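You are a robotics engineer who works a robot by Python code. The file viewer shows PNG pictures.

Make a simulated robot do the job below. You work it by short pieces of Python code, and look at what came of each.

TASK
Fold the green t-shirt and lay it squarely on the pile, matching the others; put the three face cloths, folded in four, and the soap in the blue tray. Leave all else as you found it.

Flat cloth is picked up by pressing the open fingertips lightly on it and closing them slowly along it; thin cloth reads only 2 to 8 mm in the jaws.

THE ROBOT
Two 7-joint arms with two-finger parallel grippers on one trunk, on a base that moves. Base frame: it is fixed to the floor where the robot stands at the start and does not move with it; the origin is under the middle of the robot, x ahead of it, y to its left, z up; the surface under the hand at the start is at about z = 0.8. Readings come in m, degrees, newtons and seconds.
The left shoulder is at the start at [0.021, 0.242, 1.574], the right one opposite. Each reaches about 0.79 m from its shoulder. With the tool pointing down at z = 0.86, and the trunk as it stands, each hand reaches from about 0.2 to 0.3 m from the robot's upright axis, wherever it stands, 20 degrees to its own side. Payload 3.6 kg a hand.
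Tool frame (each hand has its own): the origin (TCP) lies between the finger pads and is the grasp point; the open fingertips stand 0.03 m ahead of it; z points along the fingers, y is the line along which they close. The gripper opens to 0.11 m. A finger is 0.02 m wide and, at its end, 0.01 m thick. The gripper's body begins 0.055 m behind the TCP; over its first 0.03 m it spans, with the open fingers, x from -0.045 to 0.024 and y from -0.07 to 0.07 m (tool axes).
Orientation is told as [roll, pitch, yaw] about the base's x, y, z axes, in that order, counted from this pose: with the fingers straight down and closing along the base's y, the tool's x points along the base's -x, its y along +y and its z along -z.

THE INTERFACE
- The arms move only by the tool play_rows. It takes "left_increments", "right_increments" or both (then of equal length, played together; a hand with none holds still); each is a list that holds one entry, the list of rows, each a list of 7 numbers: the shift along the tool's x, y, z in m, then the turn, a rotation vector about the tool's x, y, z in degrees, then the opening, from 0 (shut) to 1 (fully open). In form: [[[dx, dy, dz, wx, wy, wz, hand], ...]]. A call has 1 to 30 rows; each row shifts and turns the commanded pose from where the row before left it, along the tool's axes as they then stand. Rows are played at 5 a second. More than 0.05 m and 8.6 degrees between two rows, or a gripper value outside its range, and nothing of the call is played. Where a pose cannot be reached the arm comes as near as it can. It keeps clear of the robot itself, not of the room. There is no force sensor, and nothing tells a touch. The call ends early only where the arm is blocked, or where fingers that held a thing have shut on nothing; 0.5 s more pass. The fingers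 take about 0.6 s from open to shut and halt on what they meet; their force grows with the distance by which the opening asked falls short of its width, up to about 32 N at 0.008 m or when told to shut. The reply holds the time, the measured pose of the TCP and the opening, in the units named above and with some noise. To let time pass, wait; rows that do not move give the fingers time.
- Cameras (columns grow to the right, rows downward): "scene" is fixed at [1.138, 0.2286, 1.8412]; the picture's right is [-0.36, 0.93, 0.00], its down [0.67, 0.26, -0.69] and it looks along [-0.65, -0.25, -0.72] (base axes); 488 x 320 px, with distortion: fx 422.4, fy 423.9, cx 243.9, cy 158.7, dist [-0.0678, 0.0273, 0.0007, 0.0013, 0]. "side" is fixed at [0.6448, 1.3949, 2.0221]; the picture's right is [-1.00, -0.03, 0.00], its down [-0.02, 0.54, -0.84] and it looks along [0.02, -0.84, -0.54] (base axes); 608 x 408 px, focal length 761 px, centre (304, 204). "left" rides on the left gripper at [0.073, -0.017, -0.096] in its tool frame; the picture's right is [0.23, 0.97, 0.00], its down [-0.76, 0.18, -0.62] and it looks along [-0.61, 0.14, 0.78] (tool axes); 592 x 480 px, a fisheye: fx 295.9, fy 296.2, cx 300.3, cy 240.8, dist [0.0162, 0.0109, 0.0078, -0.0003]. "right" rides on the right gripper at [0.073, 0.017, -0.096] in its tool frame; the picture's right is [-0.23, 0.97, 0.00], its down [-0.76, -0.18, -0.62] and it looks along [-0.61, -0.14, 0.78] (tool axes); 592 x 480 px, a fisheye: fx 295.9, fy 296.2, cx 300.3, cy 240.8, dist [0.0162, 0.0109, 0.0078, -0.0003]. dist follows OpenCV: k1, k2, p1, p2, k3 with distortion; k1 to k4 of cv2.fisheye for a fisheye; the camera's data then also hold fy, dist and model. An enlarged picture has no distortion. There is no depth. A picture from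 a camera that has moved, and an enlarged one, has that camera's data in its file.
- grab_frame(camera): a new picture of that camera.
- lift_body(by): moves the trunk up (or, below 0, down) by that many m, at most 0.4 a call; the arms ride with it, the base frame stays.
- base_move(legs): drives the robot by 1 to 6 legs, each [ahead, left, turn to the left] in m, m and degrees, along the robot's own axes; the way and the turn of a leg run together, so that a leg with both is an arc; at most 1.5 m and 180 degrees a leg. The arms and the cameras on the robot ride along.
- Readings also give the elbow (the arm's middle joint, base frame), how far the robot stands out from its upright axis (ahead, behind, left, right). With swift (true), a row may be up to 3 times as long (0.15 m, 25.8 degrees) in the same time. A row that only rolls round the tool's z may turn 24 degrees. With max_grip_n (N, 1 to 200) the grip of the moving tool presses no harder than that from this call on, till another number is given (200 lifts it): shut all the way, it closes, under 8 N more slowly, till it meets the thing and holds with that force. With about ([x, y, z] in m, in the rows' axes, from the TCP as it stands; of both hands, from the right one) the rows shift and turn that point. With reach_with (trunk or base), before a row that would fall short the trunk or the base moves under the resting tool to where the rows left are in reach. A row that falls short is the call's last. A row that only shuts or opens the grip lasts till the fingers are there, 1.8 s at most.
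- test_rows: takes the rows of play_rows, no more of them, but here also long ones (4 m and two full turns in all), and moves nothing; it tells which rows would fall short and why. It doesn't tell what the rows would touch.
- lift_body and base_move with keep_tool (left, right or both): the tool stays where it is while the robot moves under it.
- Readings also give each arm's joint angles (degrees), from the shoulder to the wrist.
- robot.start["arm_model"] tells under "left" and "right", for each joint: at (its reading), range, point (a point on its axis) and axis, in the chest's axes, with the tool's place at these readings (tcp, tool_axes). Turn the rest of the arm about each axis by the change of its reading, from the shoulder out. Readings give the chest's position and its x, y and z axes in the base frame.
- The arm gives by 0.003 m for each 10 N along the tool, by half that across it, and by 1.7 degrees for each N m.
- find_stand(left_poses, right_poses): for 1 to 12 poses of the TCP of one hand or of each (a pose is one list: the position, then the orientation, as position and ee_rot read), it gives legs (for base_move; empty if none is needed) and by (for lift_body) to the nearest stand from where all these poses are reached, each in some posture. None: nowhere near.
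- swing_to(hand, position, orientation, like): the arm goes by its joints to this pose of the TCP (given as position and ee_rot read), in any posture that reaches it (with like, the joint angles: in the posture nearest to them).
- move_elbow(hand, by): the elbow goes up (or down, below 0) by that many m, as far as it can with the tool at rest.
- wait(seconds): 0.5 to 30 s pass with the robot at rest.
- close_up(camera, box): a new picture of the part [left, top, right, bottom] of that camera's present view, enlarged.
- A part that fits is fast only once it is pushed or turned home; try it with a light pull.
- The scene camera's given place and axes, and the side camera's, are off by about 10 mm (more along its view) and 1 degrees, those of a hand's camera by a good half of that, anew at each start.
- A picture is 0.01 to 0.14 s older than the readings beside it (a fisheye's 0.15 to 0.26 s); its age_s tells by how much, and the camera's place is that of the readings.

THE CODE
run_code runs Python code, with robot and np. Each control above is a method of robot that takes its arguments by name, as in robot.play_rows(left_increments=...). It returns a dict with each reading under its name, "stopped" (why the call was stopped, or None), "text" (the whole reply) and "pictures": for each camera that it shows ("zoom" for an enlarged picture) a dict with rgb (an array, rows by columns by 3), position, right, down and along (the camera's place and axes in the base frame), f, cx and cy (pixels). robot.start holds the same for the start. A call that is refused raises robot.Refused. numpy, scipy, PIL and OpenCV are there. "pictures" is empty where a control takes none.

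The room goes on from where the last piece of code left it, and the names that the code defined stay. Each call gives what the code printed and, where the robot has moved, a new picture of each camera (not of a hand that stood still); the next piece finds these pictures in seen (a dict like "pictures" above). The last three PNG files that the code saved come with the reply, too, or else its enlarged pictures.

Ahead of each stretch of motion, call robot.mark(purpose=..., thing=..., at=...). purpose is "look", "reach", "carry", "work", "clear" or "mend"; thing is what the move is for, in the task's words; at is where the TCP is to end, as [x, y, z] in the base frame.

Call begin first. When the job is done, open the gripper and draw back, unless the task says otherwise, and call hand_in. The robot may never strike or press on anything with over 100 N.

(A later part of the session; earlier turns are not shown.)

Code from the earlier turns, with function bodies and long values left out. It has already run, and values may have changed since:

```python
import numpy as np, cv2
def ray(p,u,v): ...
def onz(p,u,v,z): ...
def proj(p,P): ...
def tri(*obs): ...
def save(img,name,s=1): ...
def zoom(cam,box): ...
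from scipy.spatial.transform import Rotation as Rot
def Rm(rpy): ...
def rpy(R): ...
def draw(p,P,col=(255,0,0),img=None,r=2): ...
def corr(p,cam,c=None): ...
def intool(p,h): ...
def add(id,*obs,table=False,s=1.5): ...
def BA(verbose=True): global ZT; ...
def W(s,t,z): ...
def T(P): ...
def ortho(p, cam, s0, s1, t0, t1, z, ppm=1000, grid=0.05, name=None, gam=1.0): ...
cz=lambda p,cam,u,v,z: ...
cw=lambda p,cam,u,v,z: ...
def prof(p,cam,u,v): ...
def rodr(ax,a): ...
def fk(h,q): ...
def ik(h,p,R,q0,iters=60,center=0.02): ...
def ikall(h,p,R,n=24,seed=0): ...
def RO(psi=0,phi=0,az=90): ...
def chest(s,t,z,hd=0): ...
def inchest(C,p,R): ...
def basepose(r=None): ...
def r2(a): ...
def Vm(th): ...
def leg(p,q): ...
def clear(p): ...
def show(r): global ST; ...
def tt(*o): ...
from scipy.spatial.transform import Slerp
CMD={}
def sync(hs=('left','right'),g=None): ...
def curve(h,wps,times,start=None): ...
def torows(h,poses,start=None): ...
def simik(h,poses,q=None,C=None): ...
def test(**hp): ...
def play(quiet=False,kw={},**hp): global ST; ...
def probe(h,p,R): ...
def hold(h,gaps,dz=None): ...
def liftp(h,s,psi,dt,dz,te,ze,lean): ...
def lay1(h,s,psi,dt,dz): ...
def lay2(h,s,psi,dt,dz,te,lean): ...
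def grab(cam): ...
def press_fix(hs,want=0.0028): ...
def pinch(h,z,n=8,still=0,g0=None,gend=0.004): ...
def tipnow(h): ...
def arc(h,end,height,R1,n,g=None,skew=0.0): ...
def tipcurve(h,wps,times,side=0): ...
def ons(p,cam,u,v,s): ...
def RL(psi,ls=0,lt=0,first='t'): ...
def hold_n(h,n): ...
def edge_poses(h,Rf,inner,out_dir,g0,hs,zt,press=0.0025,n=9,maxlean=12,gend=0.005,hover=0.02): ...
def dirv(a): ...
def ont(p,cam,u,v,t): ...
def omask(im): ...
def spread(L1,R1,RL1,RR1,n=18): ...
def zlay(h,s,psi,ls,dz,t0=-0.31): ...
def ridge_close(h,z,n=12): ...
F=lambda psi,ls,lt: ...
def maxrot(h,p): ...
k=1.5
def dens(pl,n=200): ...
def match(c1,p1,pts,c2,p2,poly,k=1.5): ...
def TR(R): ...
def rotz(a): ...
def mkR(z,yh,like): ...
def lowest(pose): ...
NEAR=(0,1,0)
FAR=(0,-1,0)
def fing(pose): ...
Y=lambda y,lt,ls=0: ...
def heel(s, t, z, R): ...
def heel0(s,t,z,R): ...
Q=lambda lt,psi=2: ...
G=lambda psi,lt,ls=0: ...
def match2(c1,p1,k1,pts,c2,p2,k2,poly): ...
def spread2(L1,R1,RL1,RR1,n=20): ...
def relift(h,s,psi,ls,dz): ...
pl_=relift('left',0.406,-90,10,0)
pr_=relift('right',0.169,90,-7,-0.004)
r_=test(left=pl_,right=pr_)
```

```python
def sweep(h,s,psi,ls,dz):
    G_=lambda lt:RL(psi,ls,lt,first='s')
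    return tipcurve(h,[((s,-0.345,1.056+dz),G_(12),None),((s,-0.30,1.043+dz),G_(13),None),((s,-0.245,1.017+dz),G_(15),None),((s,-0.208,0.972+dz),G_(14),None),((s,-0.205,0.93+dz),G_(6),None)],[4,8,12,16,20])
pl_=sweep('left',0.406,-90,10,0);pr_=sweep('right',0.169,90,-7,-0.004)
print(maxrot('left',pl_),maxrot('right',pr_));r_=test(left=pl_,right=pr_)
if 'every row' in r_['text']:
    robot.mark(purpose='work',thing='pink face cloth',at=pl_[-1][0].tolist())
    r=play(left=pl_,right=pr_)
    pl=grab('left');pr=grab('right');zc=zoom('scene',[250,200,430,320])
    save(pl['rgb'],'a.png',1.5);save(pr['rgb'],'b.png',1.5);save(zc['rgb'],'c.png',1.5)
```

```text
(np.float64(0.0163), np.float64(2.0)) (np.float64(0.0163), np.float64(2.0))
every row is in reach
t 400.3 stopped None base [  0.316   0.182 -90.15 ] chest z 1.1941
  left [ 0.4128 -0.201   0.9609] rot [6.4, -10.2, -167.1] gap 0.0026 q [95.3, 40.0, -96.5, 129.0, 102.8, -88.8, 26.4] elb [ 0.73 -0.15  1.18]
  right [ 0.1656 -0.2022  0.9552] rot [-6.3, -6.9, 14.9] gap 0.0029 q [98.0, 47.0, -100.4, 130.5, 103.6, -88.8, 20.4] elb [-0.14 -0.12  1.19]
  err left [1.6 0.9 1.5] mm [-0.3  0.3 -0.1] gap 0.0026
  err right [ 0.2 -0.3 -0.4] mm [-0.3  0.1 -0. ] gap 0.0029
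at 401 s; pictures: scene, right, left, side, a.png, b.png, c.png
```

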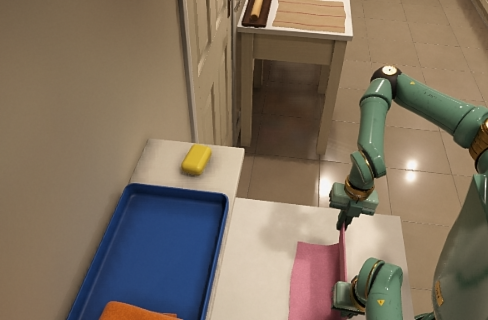

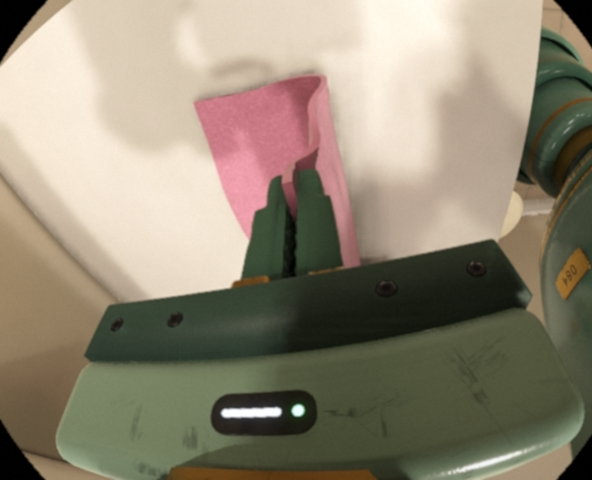

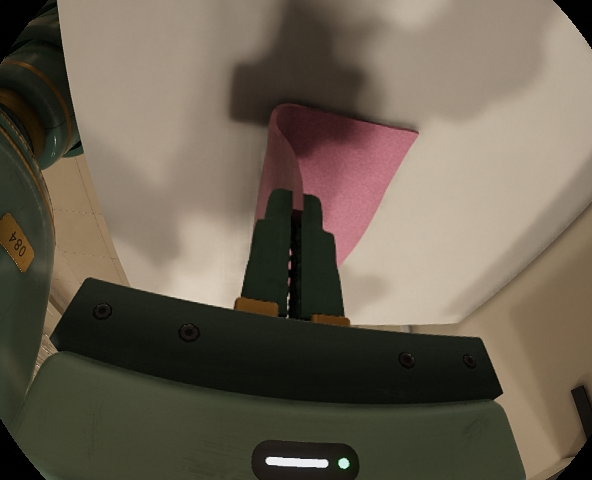

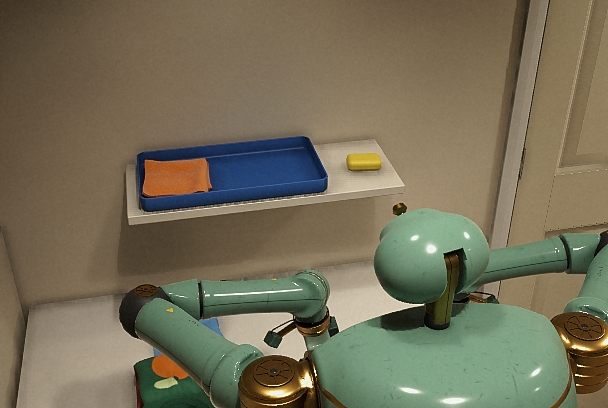

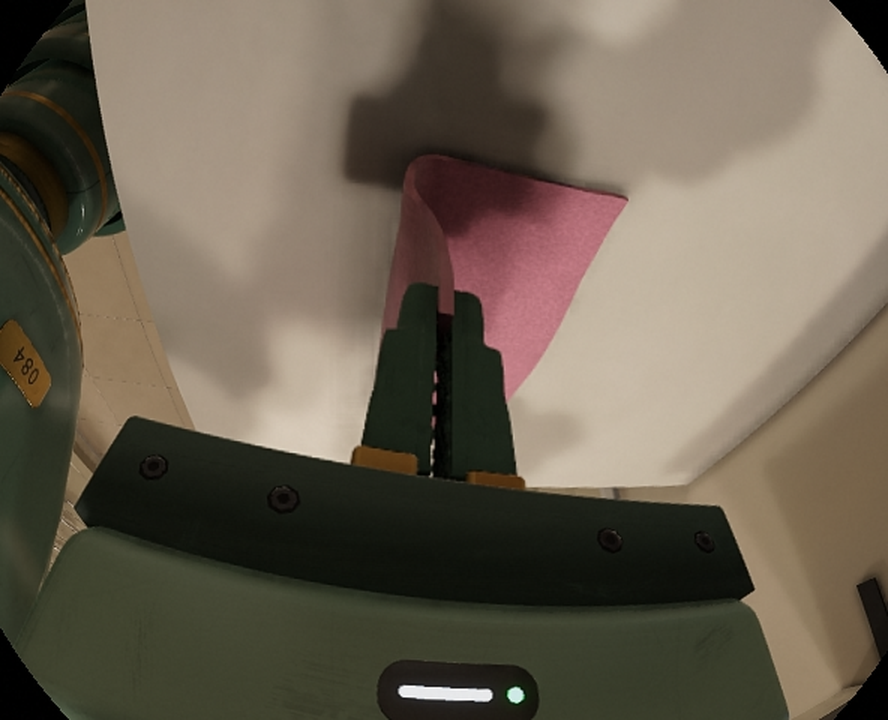

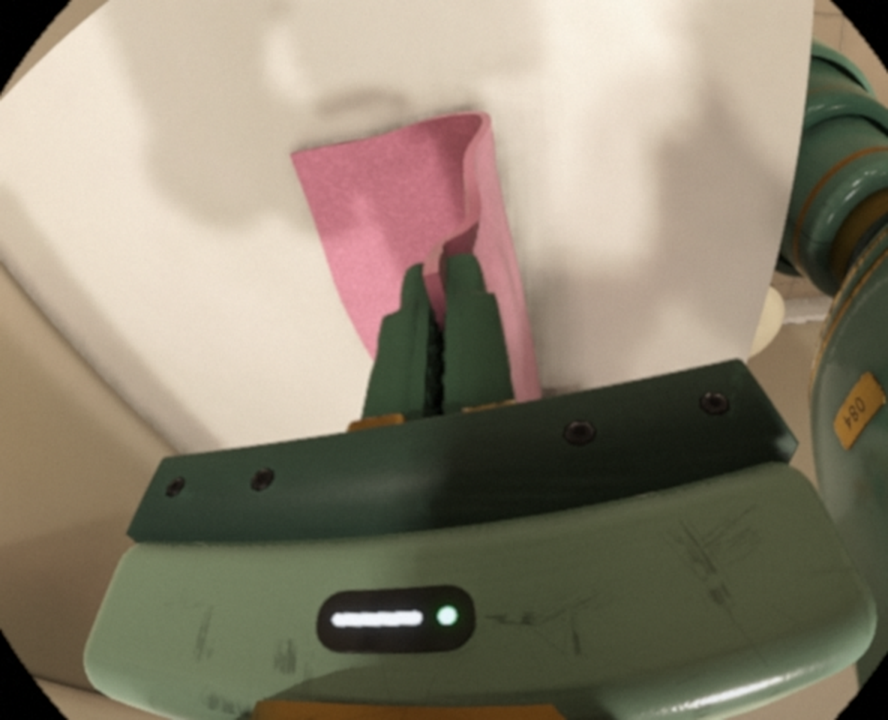

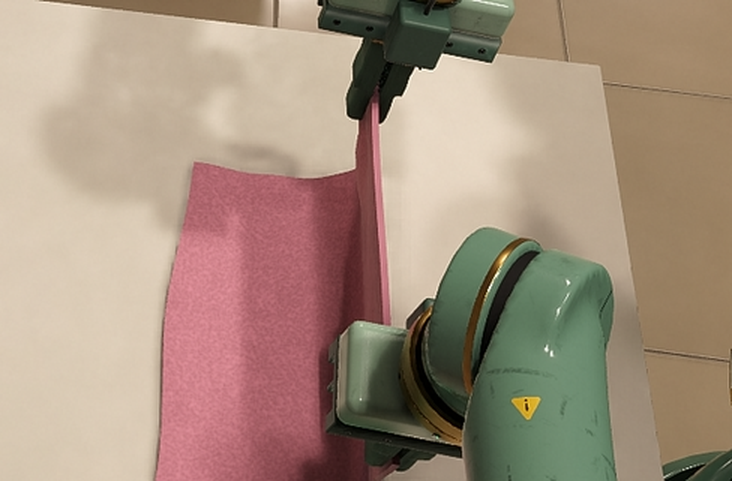

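```python
cl_=cz(pl,'left',628/k,200/k,0.8075);cr_=cz(pr,'right',291/k,155/k,0.803)
print(cl_,cr_,cz(zc,'scene',194/k,162/k,0.804),cz(zc,'scene',163/k,340/k,0.804),cz(zc,'scene',159/k,470/k,0.804))
def foldback(h,s0,s1,psi,ls,dz,te):
    G_=lambda lt:RL(psi,ls,lt,first='s')
    return tipcurve(h,[(((s0+s1)/2,te+0.102,0.893+dz),G_(-12),None),((s1,te+0.06,0.852+dz),G_(-28),None),((s1,te+0.032,0.824+dz),G_(-35),None)],[4,8,13])
pl_=foldback('left',0.406,0.406,-90,10,0,cl_[1]);pr_=foldback('right',0.169,0.169,90,-7,-0.004,cr_[1])
print(maxrot('left',pl_),maxrot('right',pr_),fing(pl_[-1]),fing(pr_[-1]));r_=test(left=pl_,right=pr_)
```

```text
[ 0.4141 -0.33    0.8075] [ 0.1439 -0.3035  0.803 ] [ 0.1432 -0.3115  0.804 ] [ 0.2901 -0.3246  0.804 ] [ 0.3811 -0.321   0.804 ]
(np.float64(0.018), np.float64(4.5)) (np.float64(0.0196), np.float64(4.5)) [np.float64(0.8157), np.float64(0.8237)] [np.float64(0.8201), np.float64(0.8121)]
every row is in reach
at 401 s; pictures: scene, side
```

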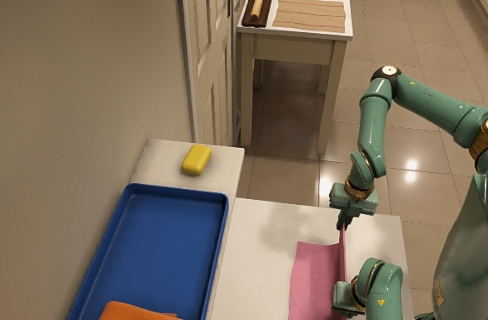

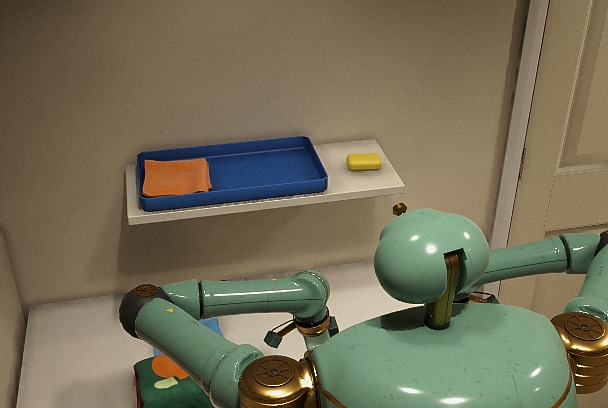

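```python
def fold_release(h,s0,s1,psi,ls,dz,te,sg):
    G_=lambda lt,l=ls:RL(psi,l,lt,first='s')
    a=tipcurve(h,[(((s0+s1)/2,te+0.097,0.893+dz),G_(-12),None),((s1,te+0.053,0.85+dz),G_(-28),None),((s1,te+0.024,0.817+dz),G_(-35),0.0),((s1,te+0.024,0.816+dz),None,0.016),((s1+sg*0.009,te-0.01,0.826+dz),G_(-33,ls+2*sg),None),((s1+sg*0.022,te-0.02,0.875+dz),G_(-18,ls+6*sg),0.03)],[4,8,13,16,20,24],side=FAR)
    return a
pl_=fold_release('left',0.406,0.400,-90,10,0,-0.329,1);pr_=fold_release('right',0.169,0.161,90,-7,-0.004,-0.307,-1)
print(maxrot('left',pl_),maxrot('right',pr_),fing(pl_[15]),fing(pr_[15]));r_=test(left=pl_,right=pr_)
if 'every row' in r_['text']:
    robot.mark(purpose='work',thing='pink face cloth',at=pl_[12][0].tolist())
    r=play(left=pl_,right=pr_)
    pl=grab('left');pr=grab('right');zc=zoom('scene',[250,200,430,320])
    save(pl['rgb'],'a.png',1.5);save(pr['rgb'],'b.png',1.5);save(zc['rgb'],'c.png',1.5)
```

```text
(np.float64(0.0186), np.float64(4.5)) (np.float64(0.0203), np.float64(4.5)) [np.float64(0.8117), np.float64(0.8266)] [np.float64(0.823), np.float64(0.8081)]
every row is in reach
t 406.1 stopped None base [  0.316   0.182 -90.15 ] chest z 1.1938
  left [ 0.4311 -0.3381  0.91  ] rot [-18.8, -15.1, -160.8] gap 0.0302 q [81.7, 26.4, -82.3, 72.0, 133.2, -105.3, -10.3] elb [ 0.67 -0.17  1.11]
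  right [ 0.1318 -0.3178  0.9045] rot [18.5, -12.1, 10.1] gap 0.0295 q [87.7, 35.6, -93.8, 79.4, 136.0, -100.0, -16.2] elb [-0.09 -0.15  1.14]
  err left [0.9 0.8 1.4] mm [ 0.1 -0.1 -0. ] gap 0.0302
  err right [-0.4 -0.8 -0.5] mm [0.1 0.2 0. ] gap 0.0295
at 406 s; pictures: scene, right, left, side, a.png, b.png, c.png
```

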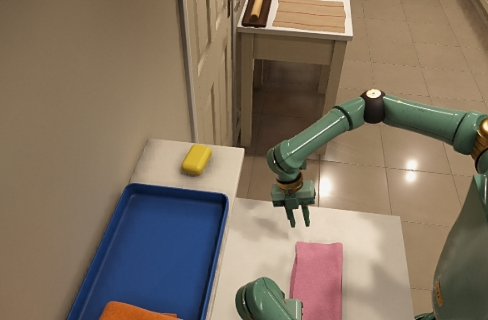

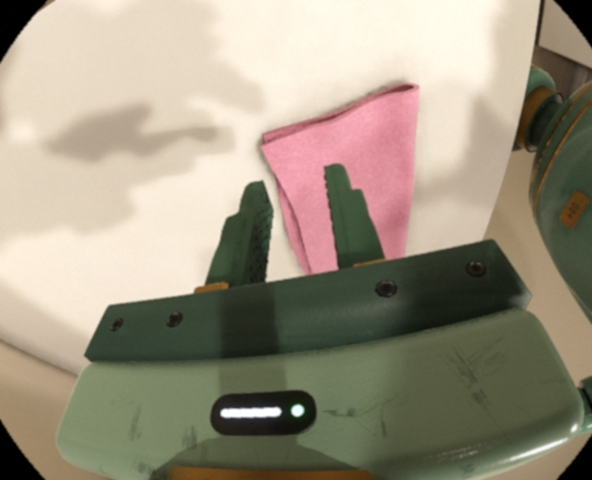

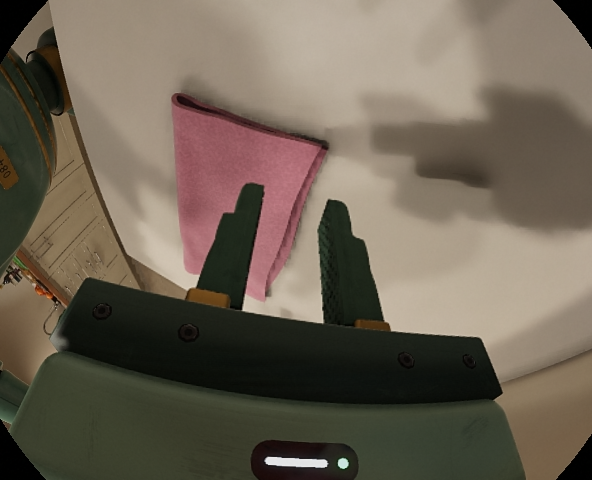

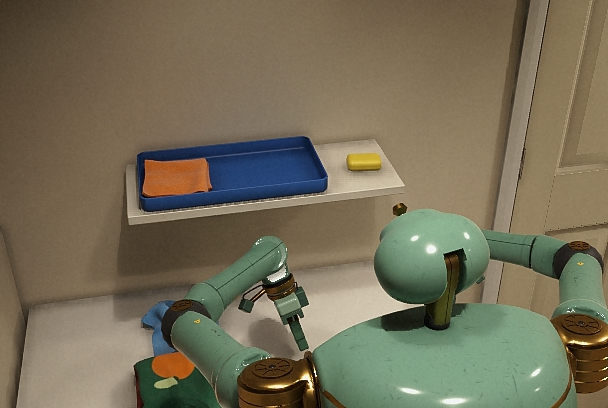

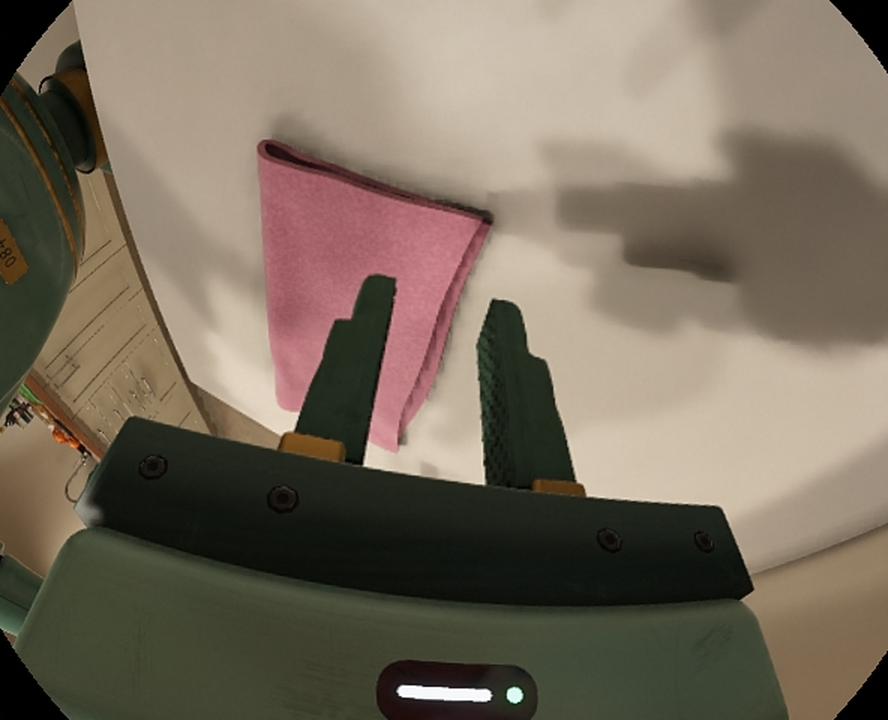

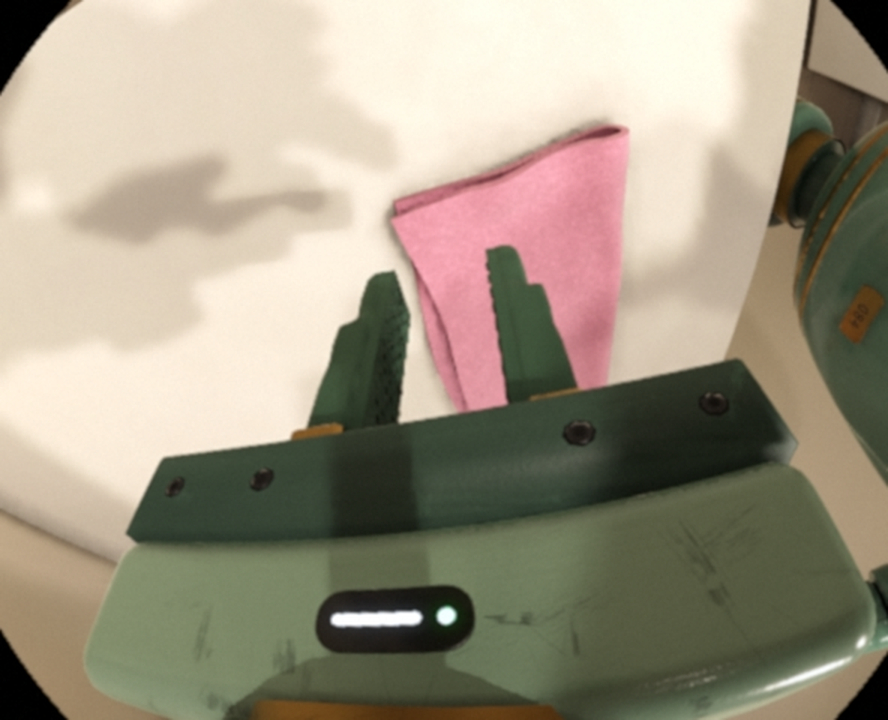

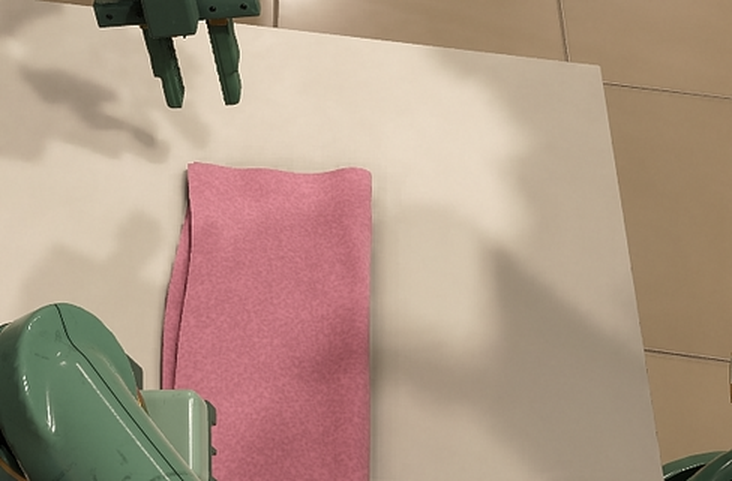

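```python
print(cz(pl,'left',490/k,220/k,0.81),cz(pl,'left',262/k,145/k,0.811),cz(pl,'left',397/k,449/k,0.811),cz(pl,'left',280/k,408/k,0.811))
cs,ct=0.3025,-0.26
pl_=curve('left',[((0.385,-0.305,0.93),RO(-122),0.055),((cs+0.004,ct-0.002,0.888),RO(-177),0.074),((cs,ct,0.85),RO(-180),None),((cs,ct,0.8375),None,None)],[5,12,15,18])
pr_=tipcurve('right',[((0.115,-0.305,0.945),F(90,-45,0),0.05)],[9]);pr_+=[pr_[-1]]*9
print(maxrot('left',pl_),maxrot('right',pr_));r_=test(left=pl_,right=pr_)
if 'every row' in r_['text']:
    robot.mark(purpose='reach',thing='pink face cloth',at=pl_[-1][0].tolist())
    r=play(left=pl_,right=pr_)
    pl=grab('left');a=ortho(pl,'left',0.12,0.47,-0.37,-0.14,0.811,ppm=2500,grid=0.02,name='a.png')
```

```text
[ 0.4176 -0.327   0.81  ] [ 0.4128 -0.1959  0.811 ] [ 0.1621 -0.3156  0.811 ] [ 0.1205 -0.1839  0.811 ]
(np.float64(0.0171), np.float64(8.36)) (np.float64(0.012), np.float64(4.07))
every row is in reach
t 410.1 stopped None base [  0.316   0.182 -90.15 ] chest z 1.1939
  left [ 0.3037 -0.259   0.8401] rot [-0.1, -0.2, 104.1] gap 0.0744 q [70.7, 9.5, -85.0, 87.2, 97.8, -108.0, -68.5] elb [ 0.58 -0.17  1.05]
  right [ 0.093  -0.3057  0.9656] rot [0.1, -44.8, 14.3] gap 0.0504 q [73.9, 59.7, -73.8, 96.7, 138.5, -74.8, -44.9] elb [-0.18 -0.06  1.12]
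  err left [1.2 1.  2.6] mm [ 0.2 -0.1 -0.1] gap 0.0744
  err right [-0.8 -0.7 -0.6] mm [0.1 0.2 0.2] gap 0.0504
at 410 s; pictures: scene, right, left, side, a.png
```

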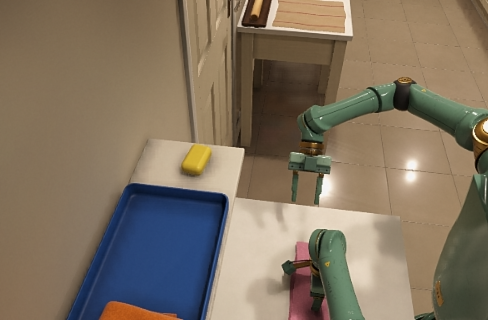

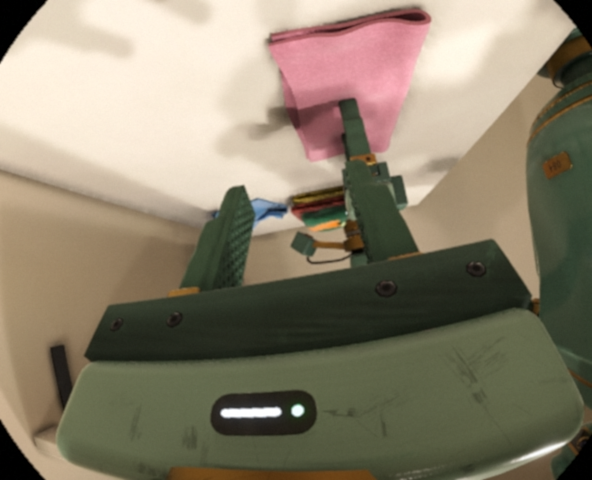

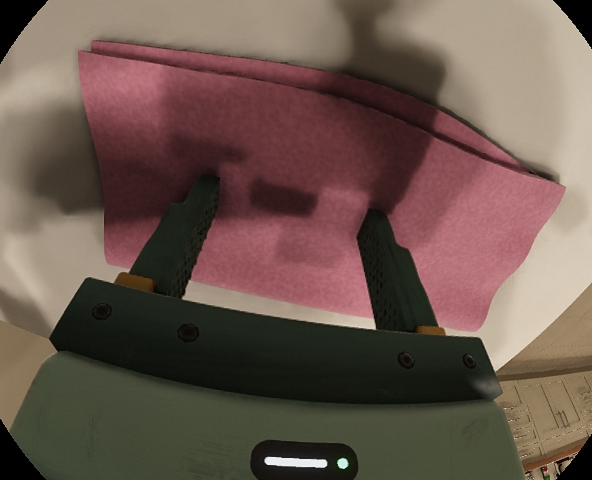

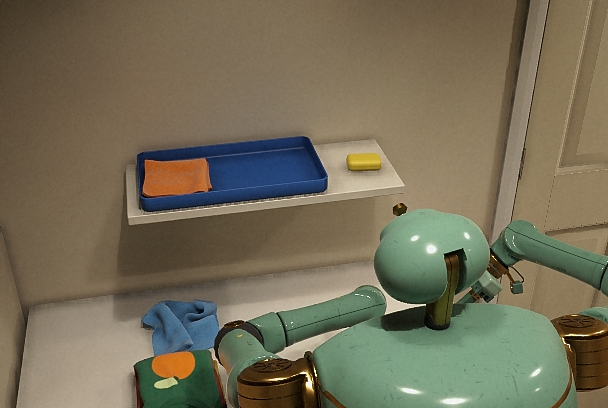

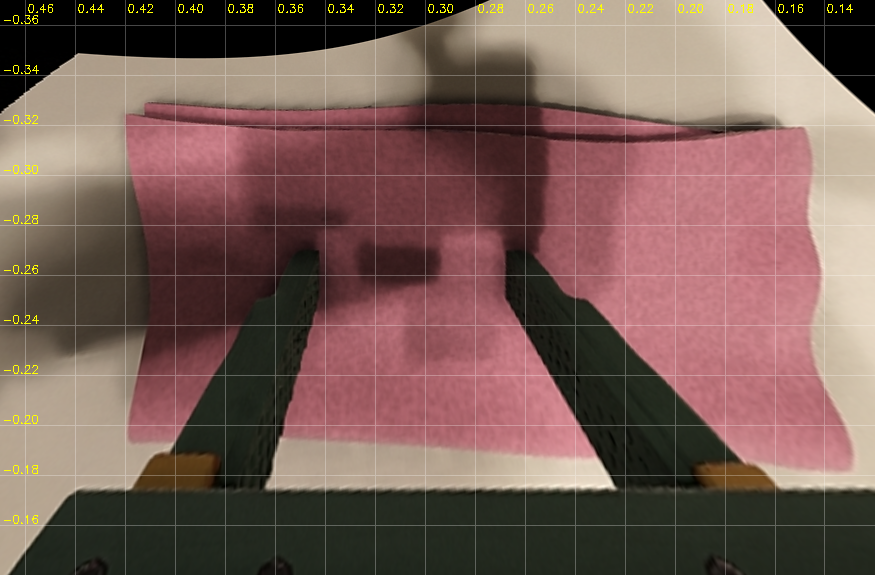

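```python
cs=0.2915
pl_=curve('left',[((0.302,ct,0.845),None,None),((cs,ct+0.002,0.845),RO(-182),None),((cs,ct+0.002,0.8372),None,None)],[1,3,5])
robot.mark(purpose='work',thing='pink face cloth',at=pl_[-1][0].tolist())
save_cmd=list(CMD['left']);CMD['left']=list(pl_[-1]);cl=ridge_close('left',0.8372);CMD['left']=save_cmd
r=play(left=pl_+[pl_[-1]]+cl)
pl=grab('left');save(pl['rgb'],'a.png',1.5);a=ortho(pl,'left',0.12,0.47,-0.37,-0.14,0.811,ppm=2500,grid=0.02,name='b.png')
```

```text
t 415.4 stopped None base [  0.316   0.182 -90.15 ] chest z 1.1938
  left [ 0.292  -0.2565  0.8405] rot [0.2, 0.0, 101.9] gap 0.0096 q [70.7, 7.9, -85.2, 86.3, 97.4, -107.7, -70.0] elb [ 0.57 -0.17  1.05]
  right [ 0.0928 -0.3059  0.9655] rot [0.1, -44.8, 14.2] gap 0.0504 q [73.9, 59.7, -73.7, 96.7, 138.6, -74.8, -44.9] elb [-0.18 -0.06  1.12]
  err left [0.5 1.1 3.3] mm [ 0.   0.2 -0.2] gap 0.0096
at 415 s; pictures: scene, left, side, a.png, b.png
```

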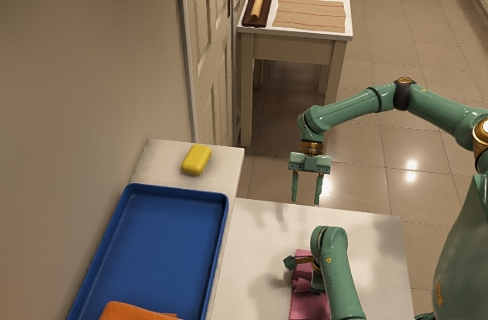

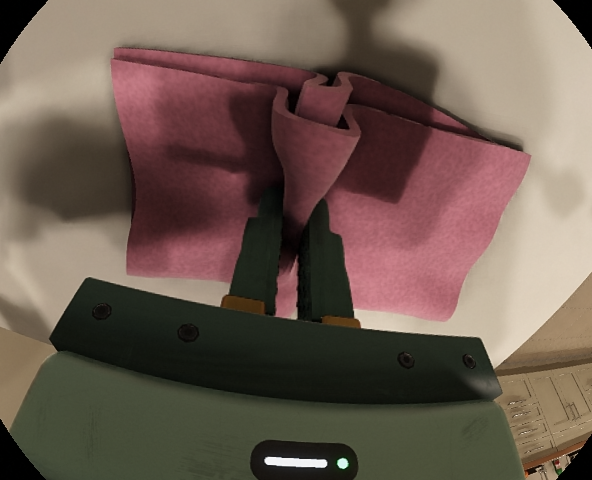

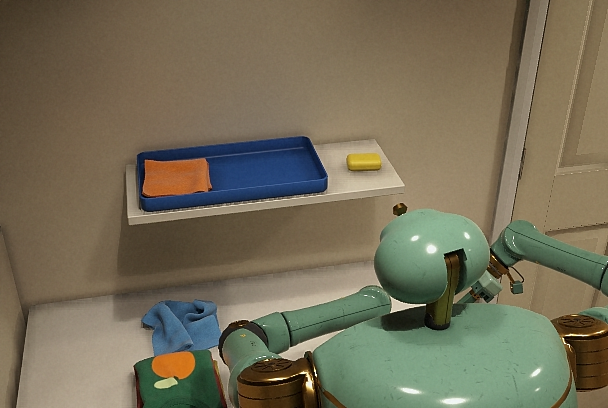

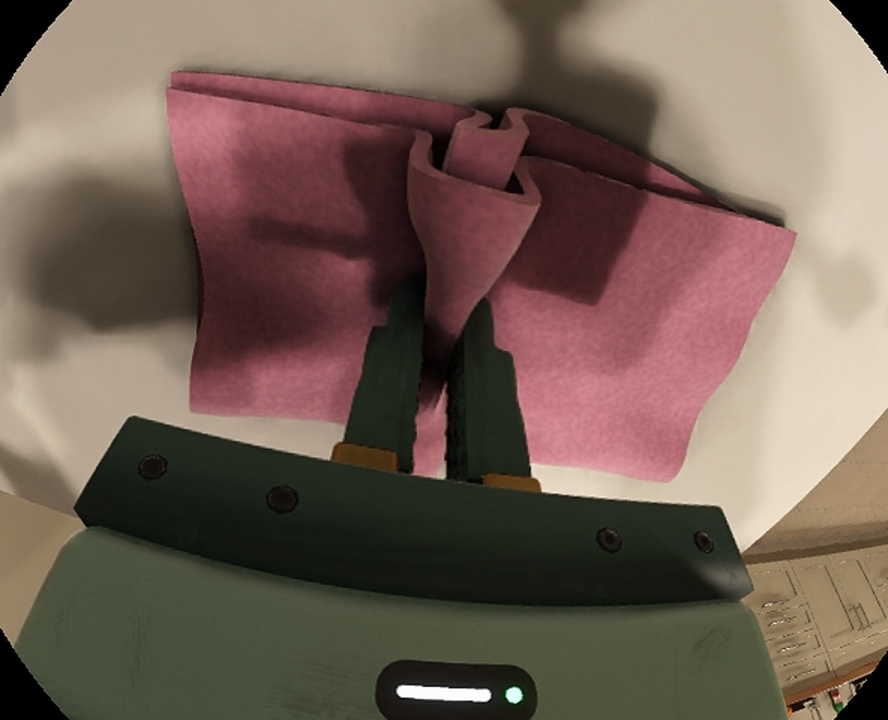

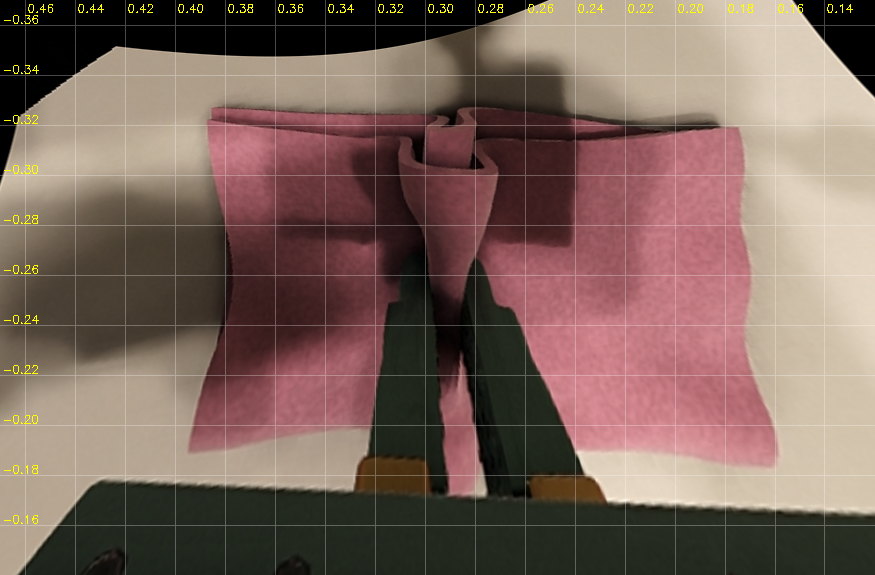

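```python
up=tipcurve('left',[((0.2915,-0.258,0.92),RO(-182),None),((0.35,-0.272,1.05),RL(-150,0,8),None),((0.452,-0.315,1.23),F(-112,0,27),None),((0.487,-0.385,1.35),F(-90,0,40),None)],[6,12,20,28])
print(maxrot('left',up));r_=test(left=up)
if 'every row' in r_['text']:
    robot.mark(purpose='carry',thing='pink face cloth',at=up[-1][0].tolist())
    r=play(left=up)
    zs=zoom('side',[210,130,330,240]);save(zs['rgb'],'a.png',1.5)
    zc=zoom('scene',[190,220,330,320]);save((255*(zc['rgb']/255.)**0.7).astype(np.uint8),'b.png',1.5)
    pl=grab('left');save(pl['rgb'],'c.png',1.5)
```

```text
(np.float64(0.0282), np.float64(5.49))
every row is in reach
t 421.4 stopped None base [  0.316   0.182 -90.15 ] chest z 1.1939
  left [ 0.4891 -0.3666  1.3742] rot [39.7, -0.1, -166.1] gap 0.0091 q [136.1, 31.9, -82.3, 83.2, 128.2, -119.2, 1.7] elb [ 0.69 -0.11  1.37]
  right [ 0.093  -0.306   0.9655] rot [0.1, -44.8, 14.2] gap 0.0504 q [73.9, 59.7, -73.7, 96.7, 138.6, -74.8, -44.9] elb [-0.18 -0.06  1.12]
  err left [ 2.1 -0.9  1.2] mm [ 0.3  0.1 -0.3] gap 0.0091
at 422 s; pictures: scene, left, side, a.png, b.png, c.png
```

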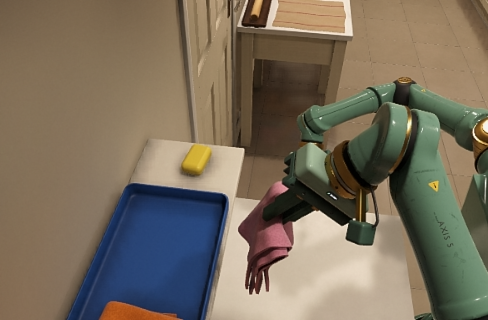

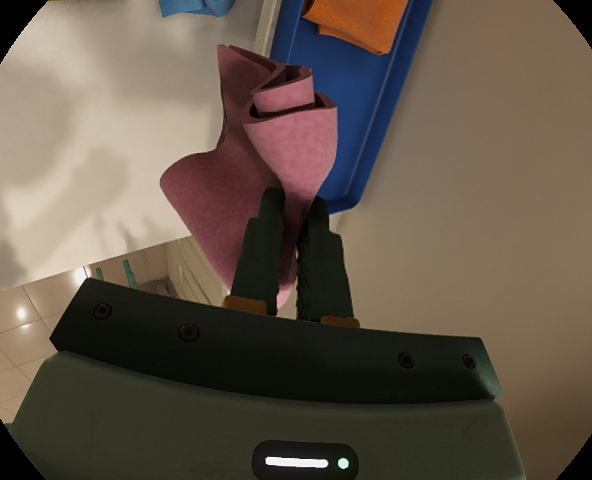

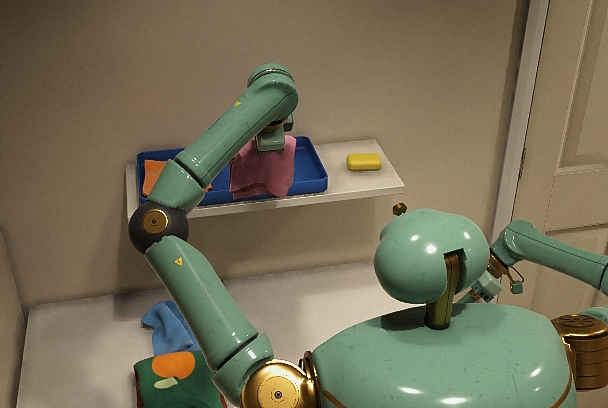

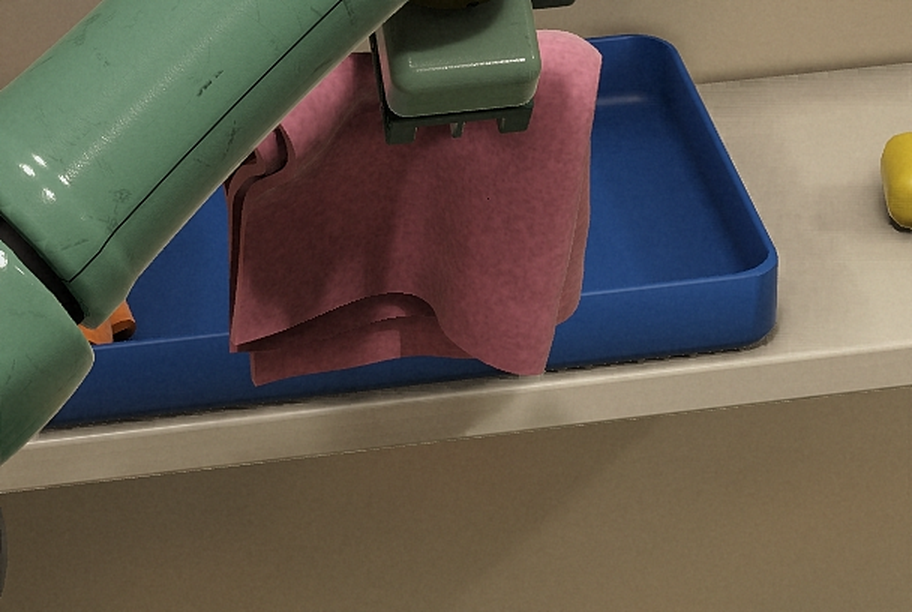

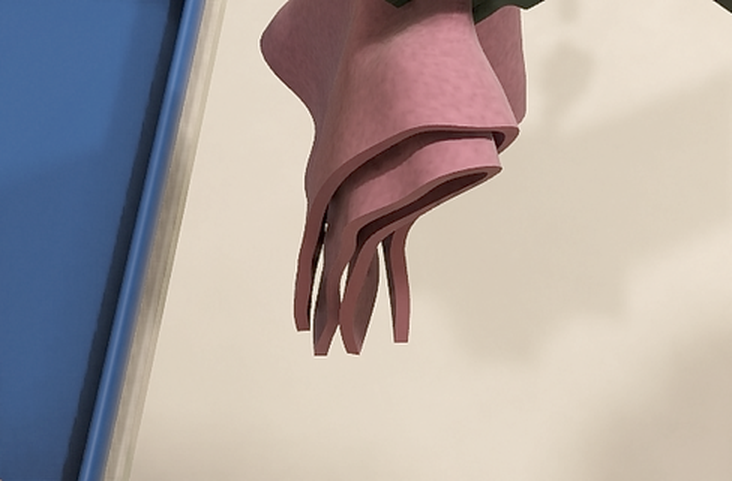

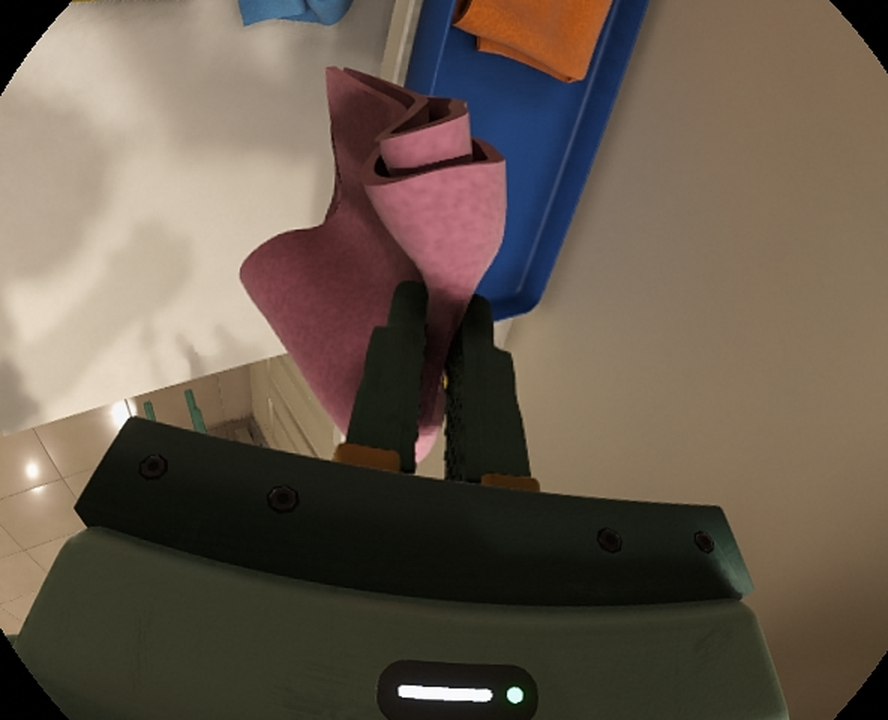

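```python
print(tt(('side',zs,255/k,385/k),('scene',zc,320/k,354/k)),tt(('side',zs,232/k,346/k),('scene',zc,401/k,342/k),('left',pl,327/k,68/k)))
lay=tipcurve('left',[((0.487,-0.425,1.322),Y(1,41),None),((0.488,-0.49,1.283),Y(2,42),None),((0.491,-0.553,1.246),Y(2,43),None),((0.493,-0.597,1.215),Y(2,44),None)],[4,9,14,19])
r_=test(left=lay)
if 'every row' in r_['text']:
    robot.mark(purpose='carry',thing='pink face cloth',at=lay[-1][0].tolist())
    r=play(left=lay)
    zs=zoom('side',[190,120,330,230]);save(zs['rgb'],'a.png',1.5)
    zc=zoom('scene',[105,245,215,318]);save((255*(zc['rgb']/255.)**0.6).astype(np.uint8),'b.png',2)
    pl=grab('left');save((255*(pl['rgb']/255.)**0.7).astype(np.uint8),'c.png',1.5)
```

```text
(array([ 0.5448, -0.4055,  1.2221]), [0.0001, 0.0001]) (array([ 0.5554, -0.3802,  1.2563]), [0.0013, 0.0011, 0.002])
every row is in reach
t 426.2 stopped None base [  0.316   0.182 -90.15 ] chest z 1.1939
  left [ 0.4926 -0.576   1.2367] rot [43.7, -0.3, -164.1] gap 0.0091 q [112.6, 11.7, -78.0, 38.1, 91.0, -85.2, -36.1] elb [ 0.59 -0.19  1.27]
  right [ 0.0928 -0.3062  0.9654] rot [0.1, -44.8, 14.2] gap 0.0504 q [73.9, 59.7, -73.8, 96.7, 138.5, -74.8, -44.9] elb [-0.18 -0.06  1.12]
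  err left [0.4 0.2 0.1] mm [ 0.3  0.3 -0.3] gap 0.0091
at 426 s; pictures: scene, left, side, a.png, b.png, c.png
```

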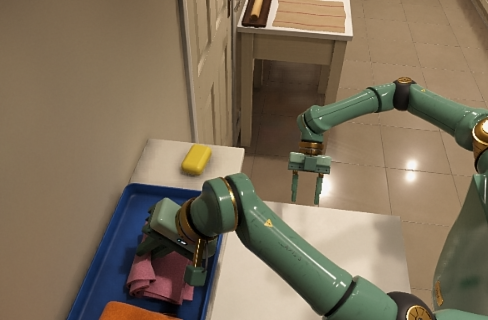

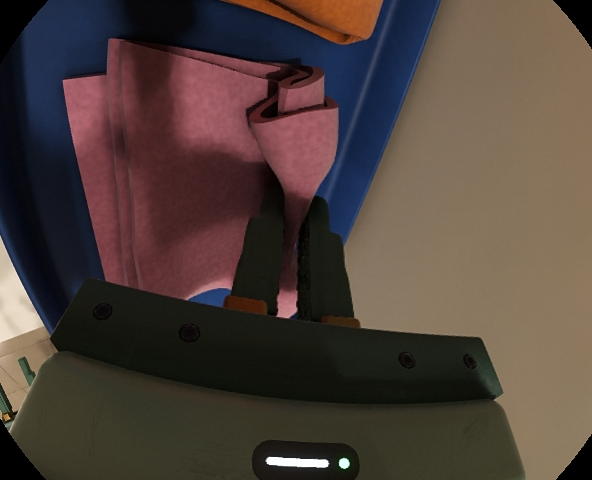

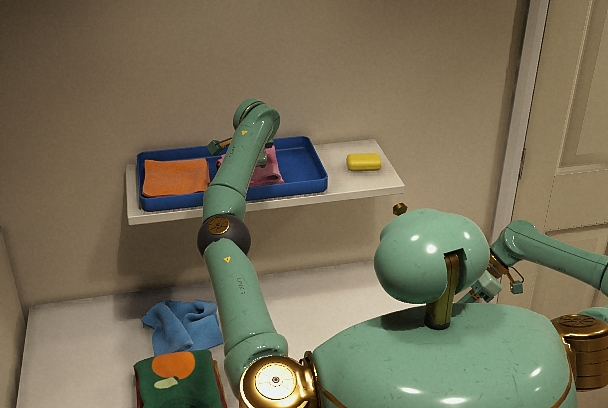

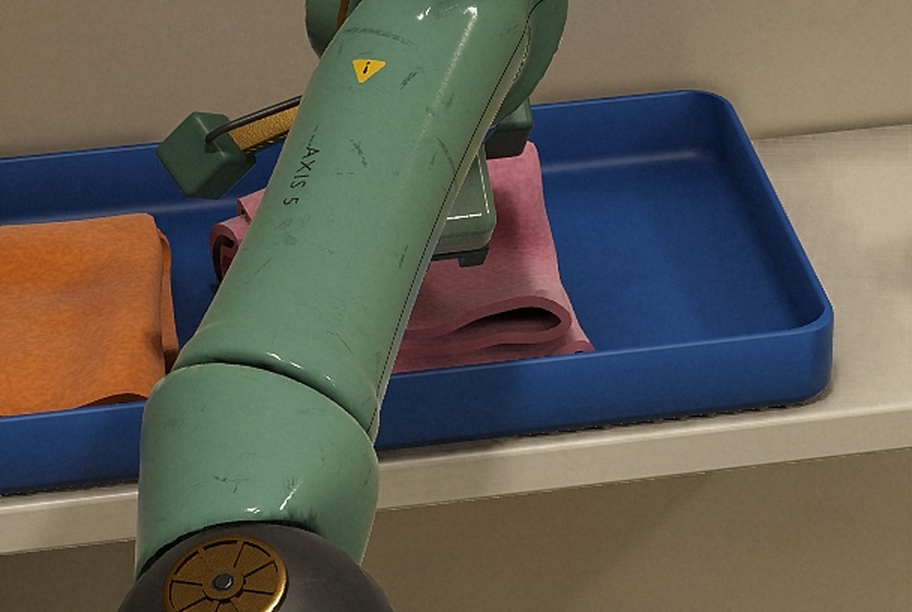

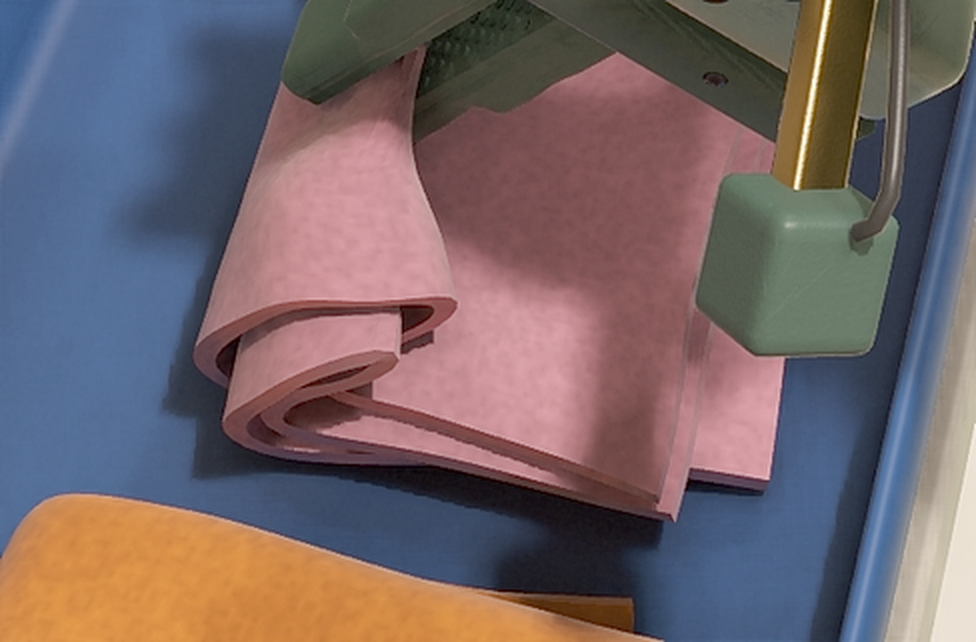

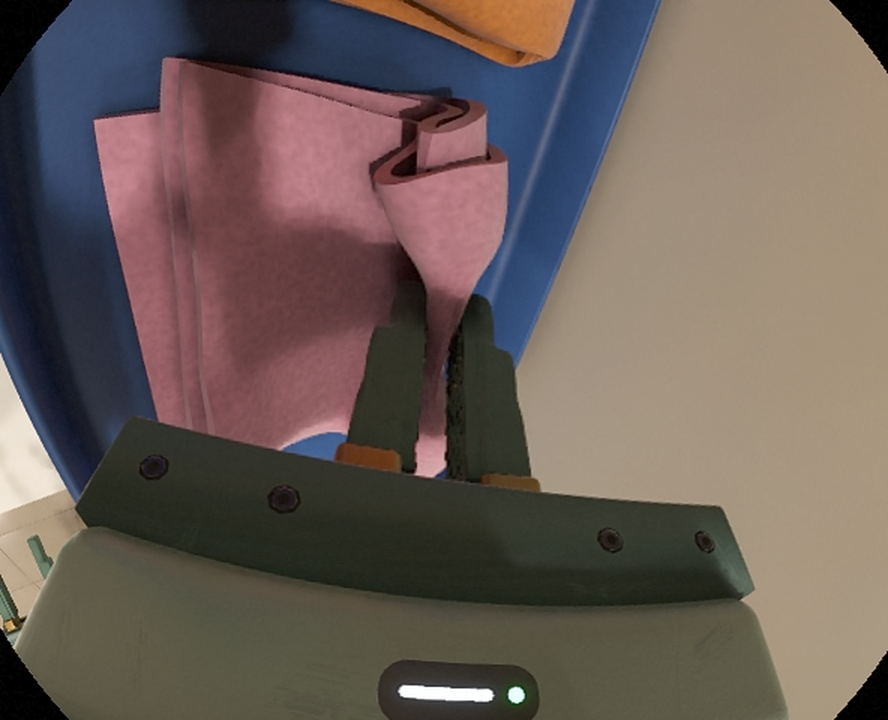

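```python
rel=tipcurve('left',[((0.494,-0.593,1.210),Y(2,47),0.033),((0.503,-0.615,1.219),Y(1,53),None),((0.505,-0.588,1.262),Y(1,49),None),((0.505,-0.52,1.285),Y(0,44),None)],[4,8,12,16],side=NEAR)
print(maxrot('left',rel));r_=test(left=rel)
if 'every row' in r_['text']:
    robot.mark(purpose='clear',thing='pink face cloth',at=rel[-1][0].tolist())
    r=play(left=rel)
    zs=zoom('side',[190,120,330,230]);save(zs['rgb'],'a.png',1.5)
    zc=zoom('scene',[85,215,225,318]);save((255*(zc['rgb']/255.)**0.6).astype(np.uint8),'b.png',2)
    pl=grab('left');a=ortho(pl,'left',0.38,0.66,-0.70,-0.45,1.19,ppm=3000,grid=0.02,name='c.png',gam=0.7)
```

```text
(np.float64(0.0233), np.float64(1.52))
every row is in reach
t 430.0 stopped None base [  0.316   0.182 -90.15 ] chest z 1.1938
  left [ 0.506  -0.5151  1.3221] rot [44.1, -0.1, -166.1] gap 0.0329 q [120.5, 20.4, -75.6, 54.0, 100.6, -100.0, -26.8] elb [ 0.64 -0.17  1.31]
  right [ 0.0933 -0.3057  0.966 ] rot [0.1, -44.8, 14.2] gap 0.0504 q [73.9, 59.7, -73.7, 96.9, 138.5, -74.8, -44.8] elb [-0.18 -0.06  1.12]
  err left [ 1.  -0.5  0.6] mm [-0.1  0.1 -0.2] gap 0.0329
at 430 s; pictures: scene, left, side, a.png, b.png, c.png
```

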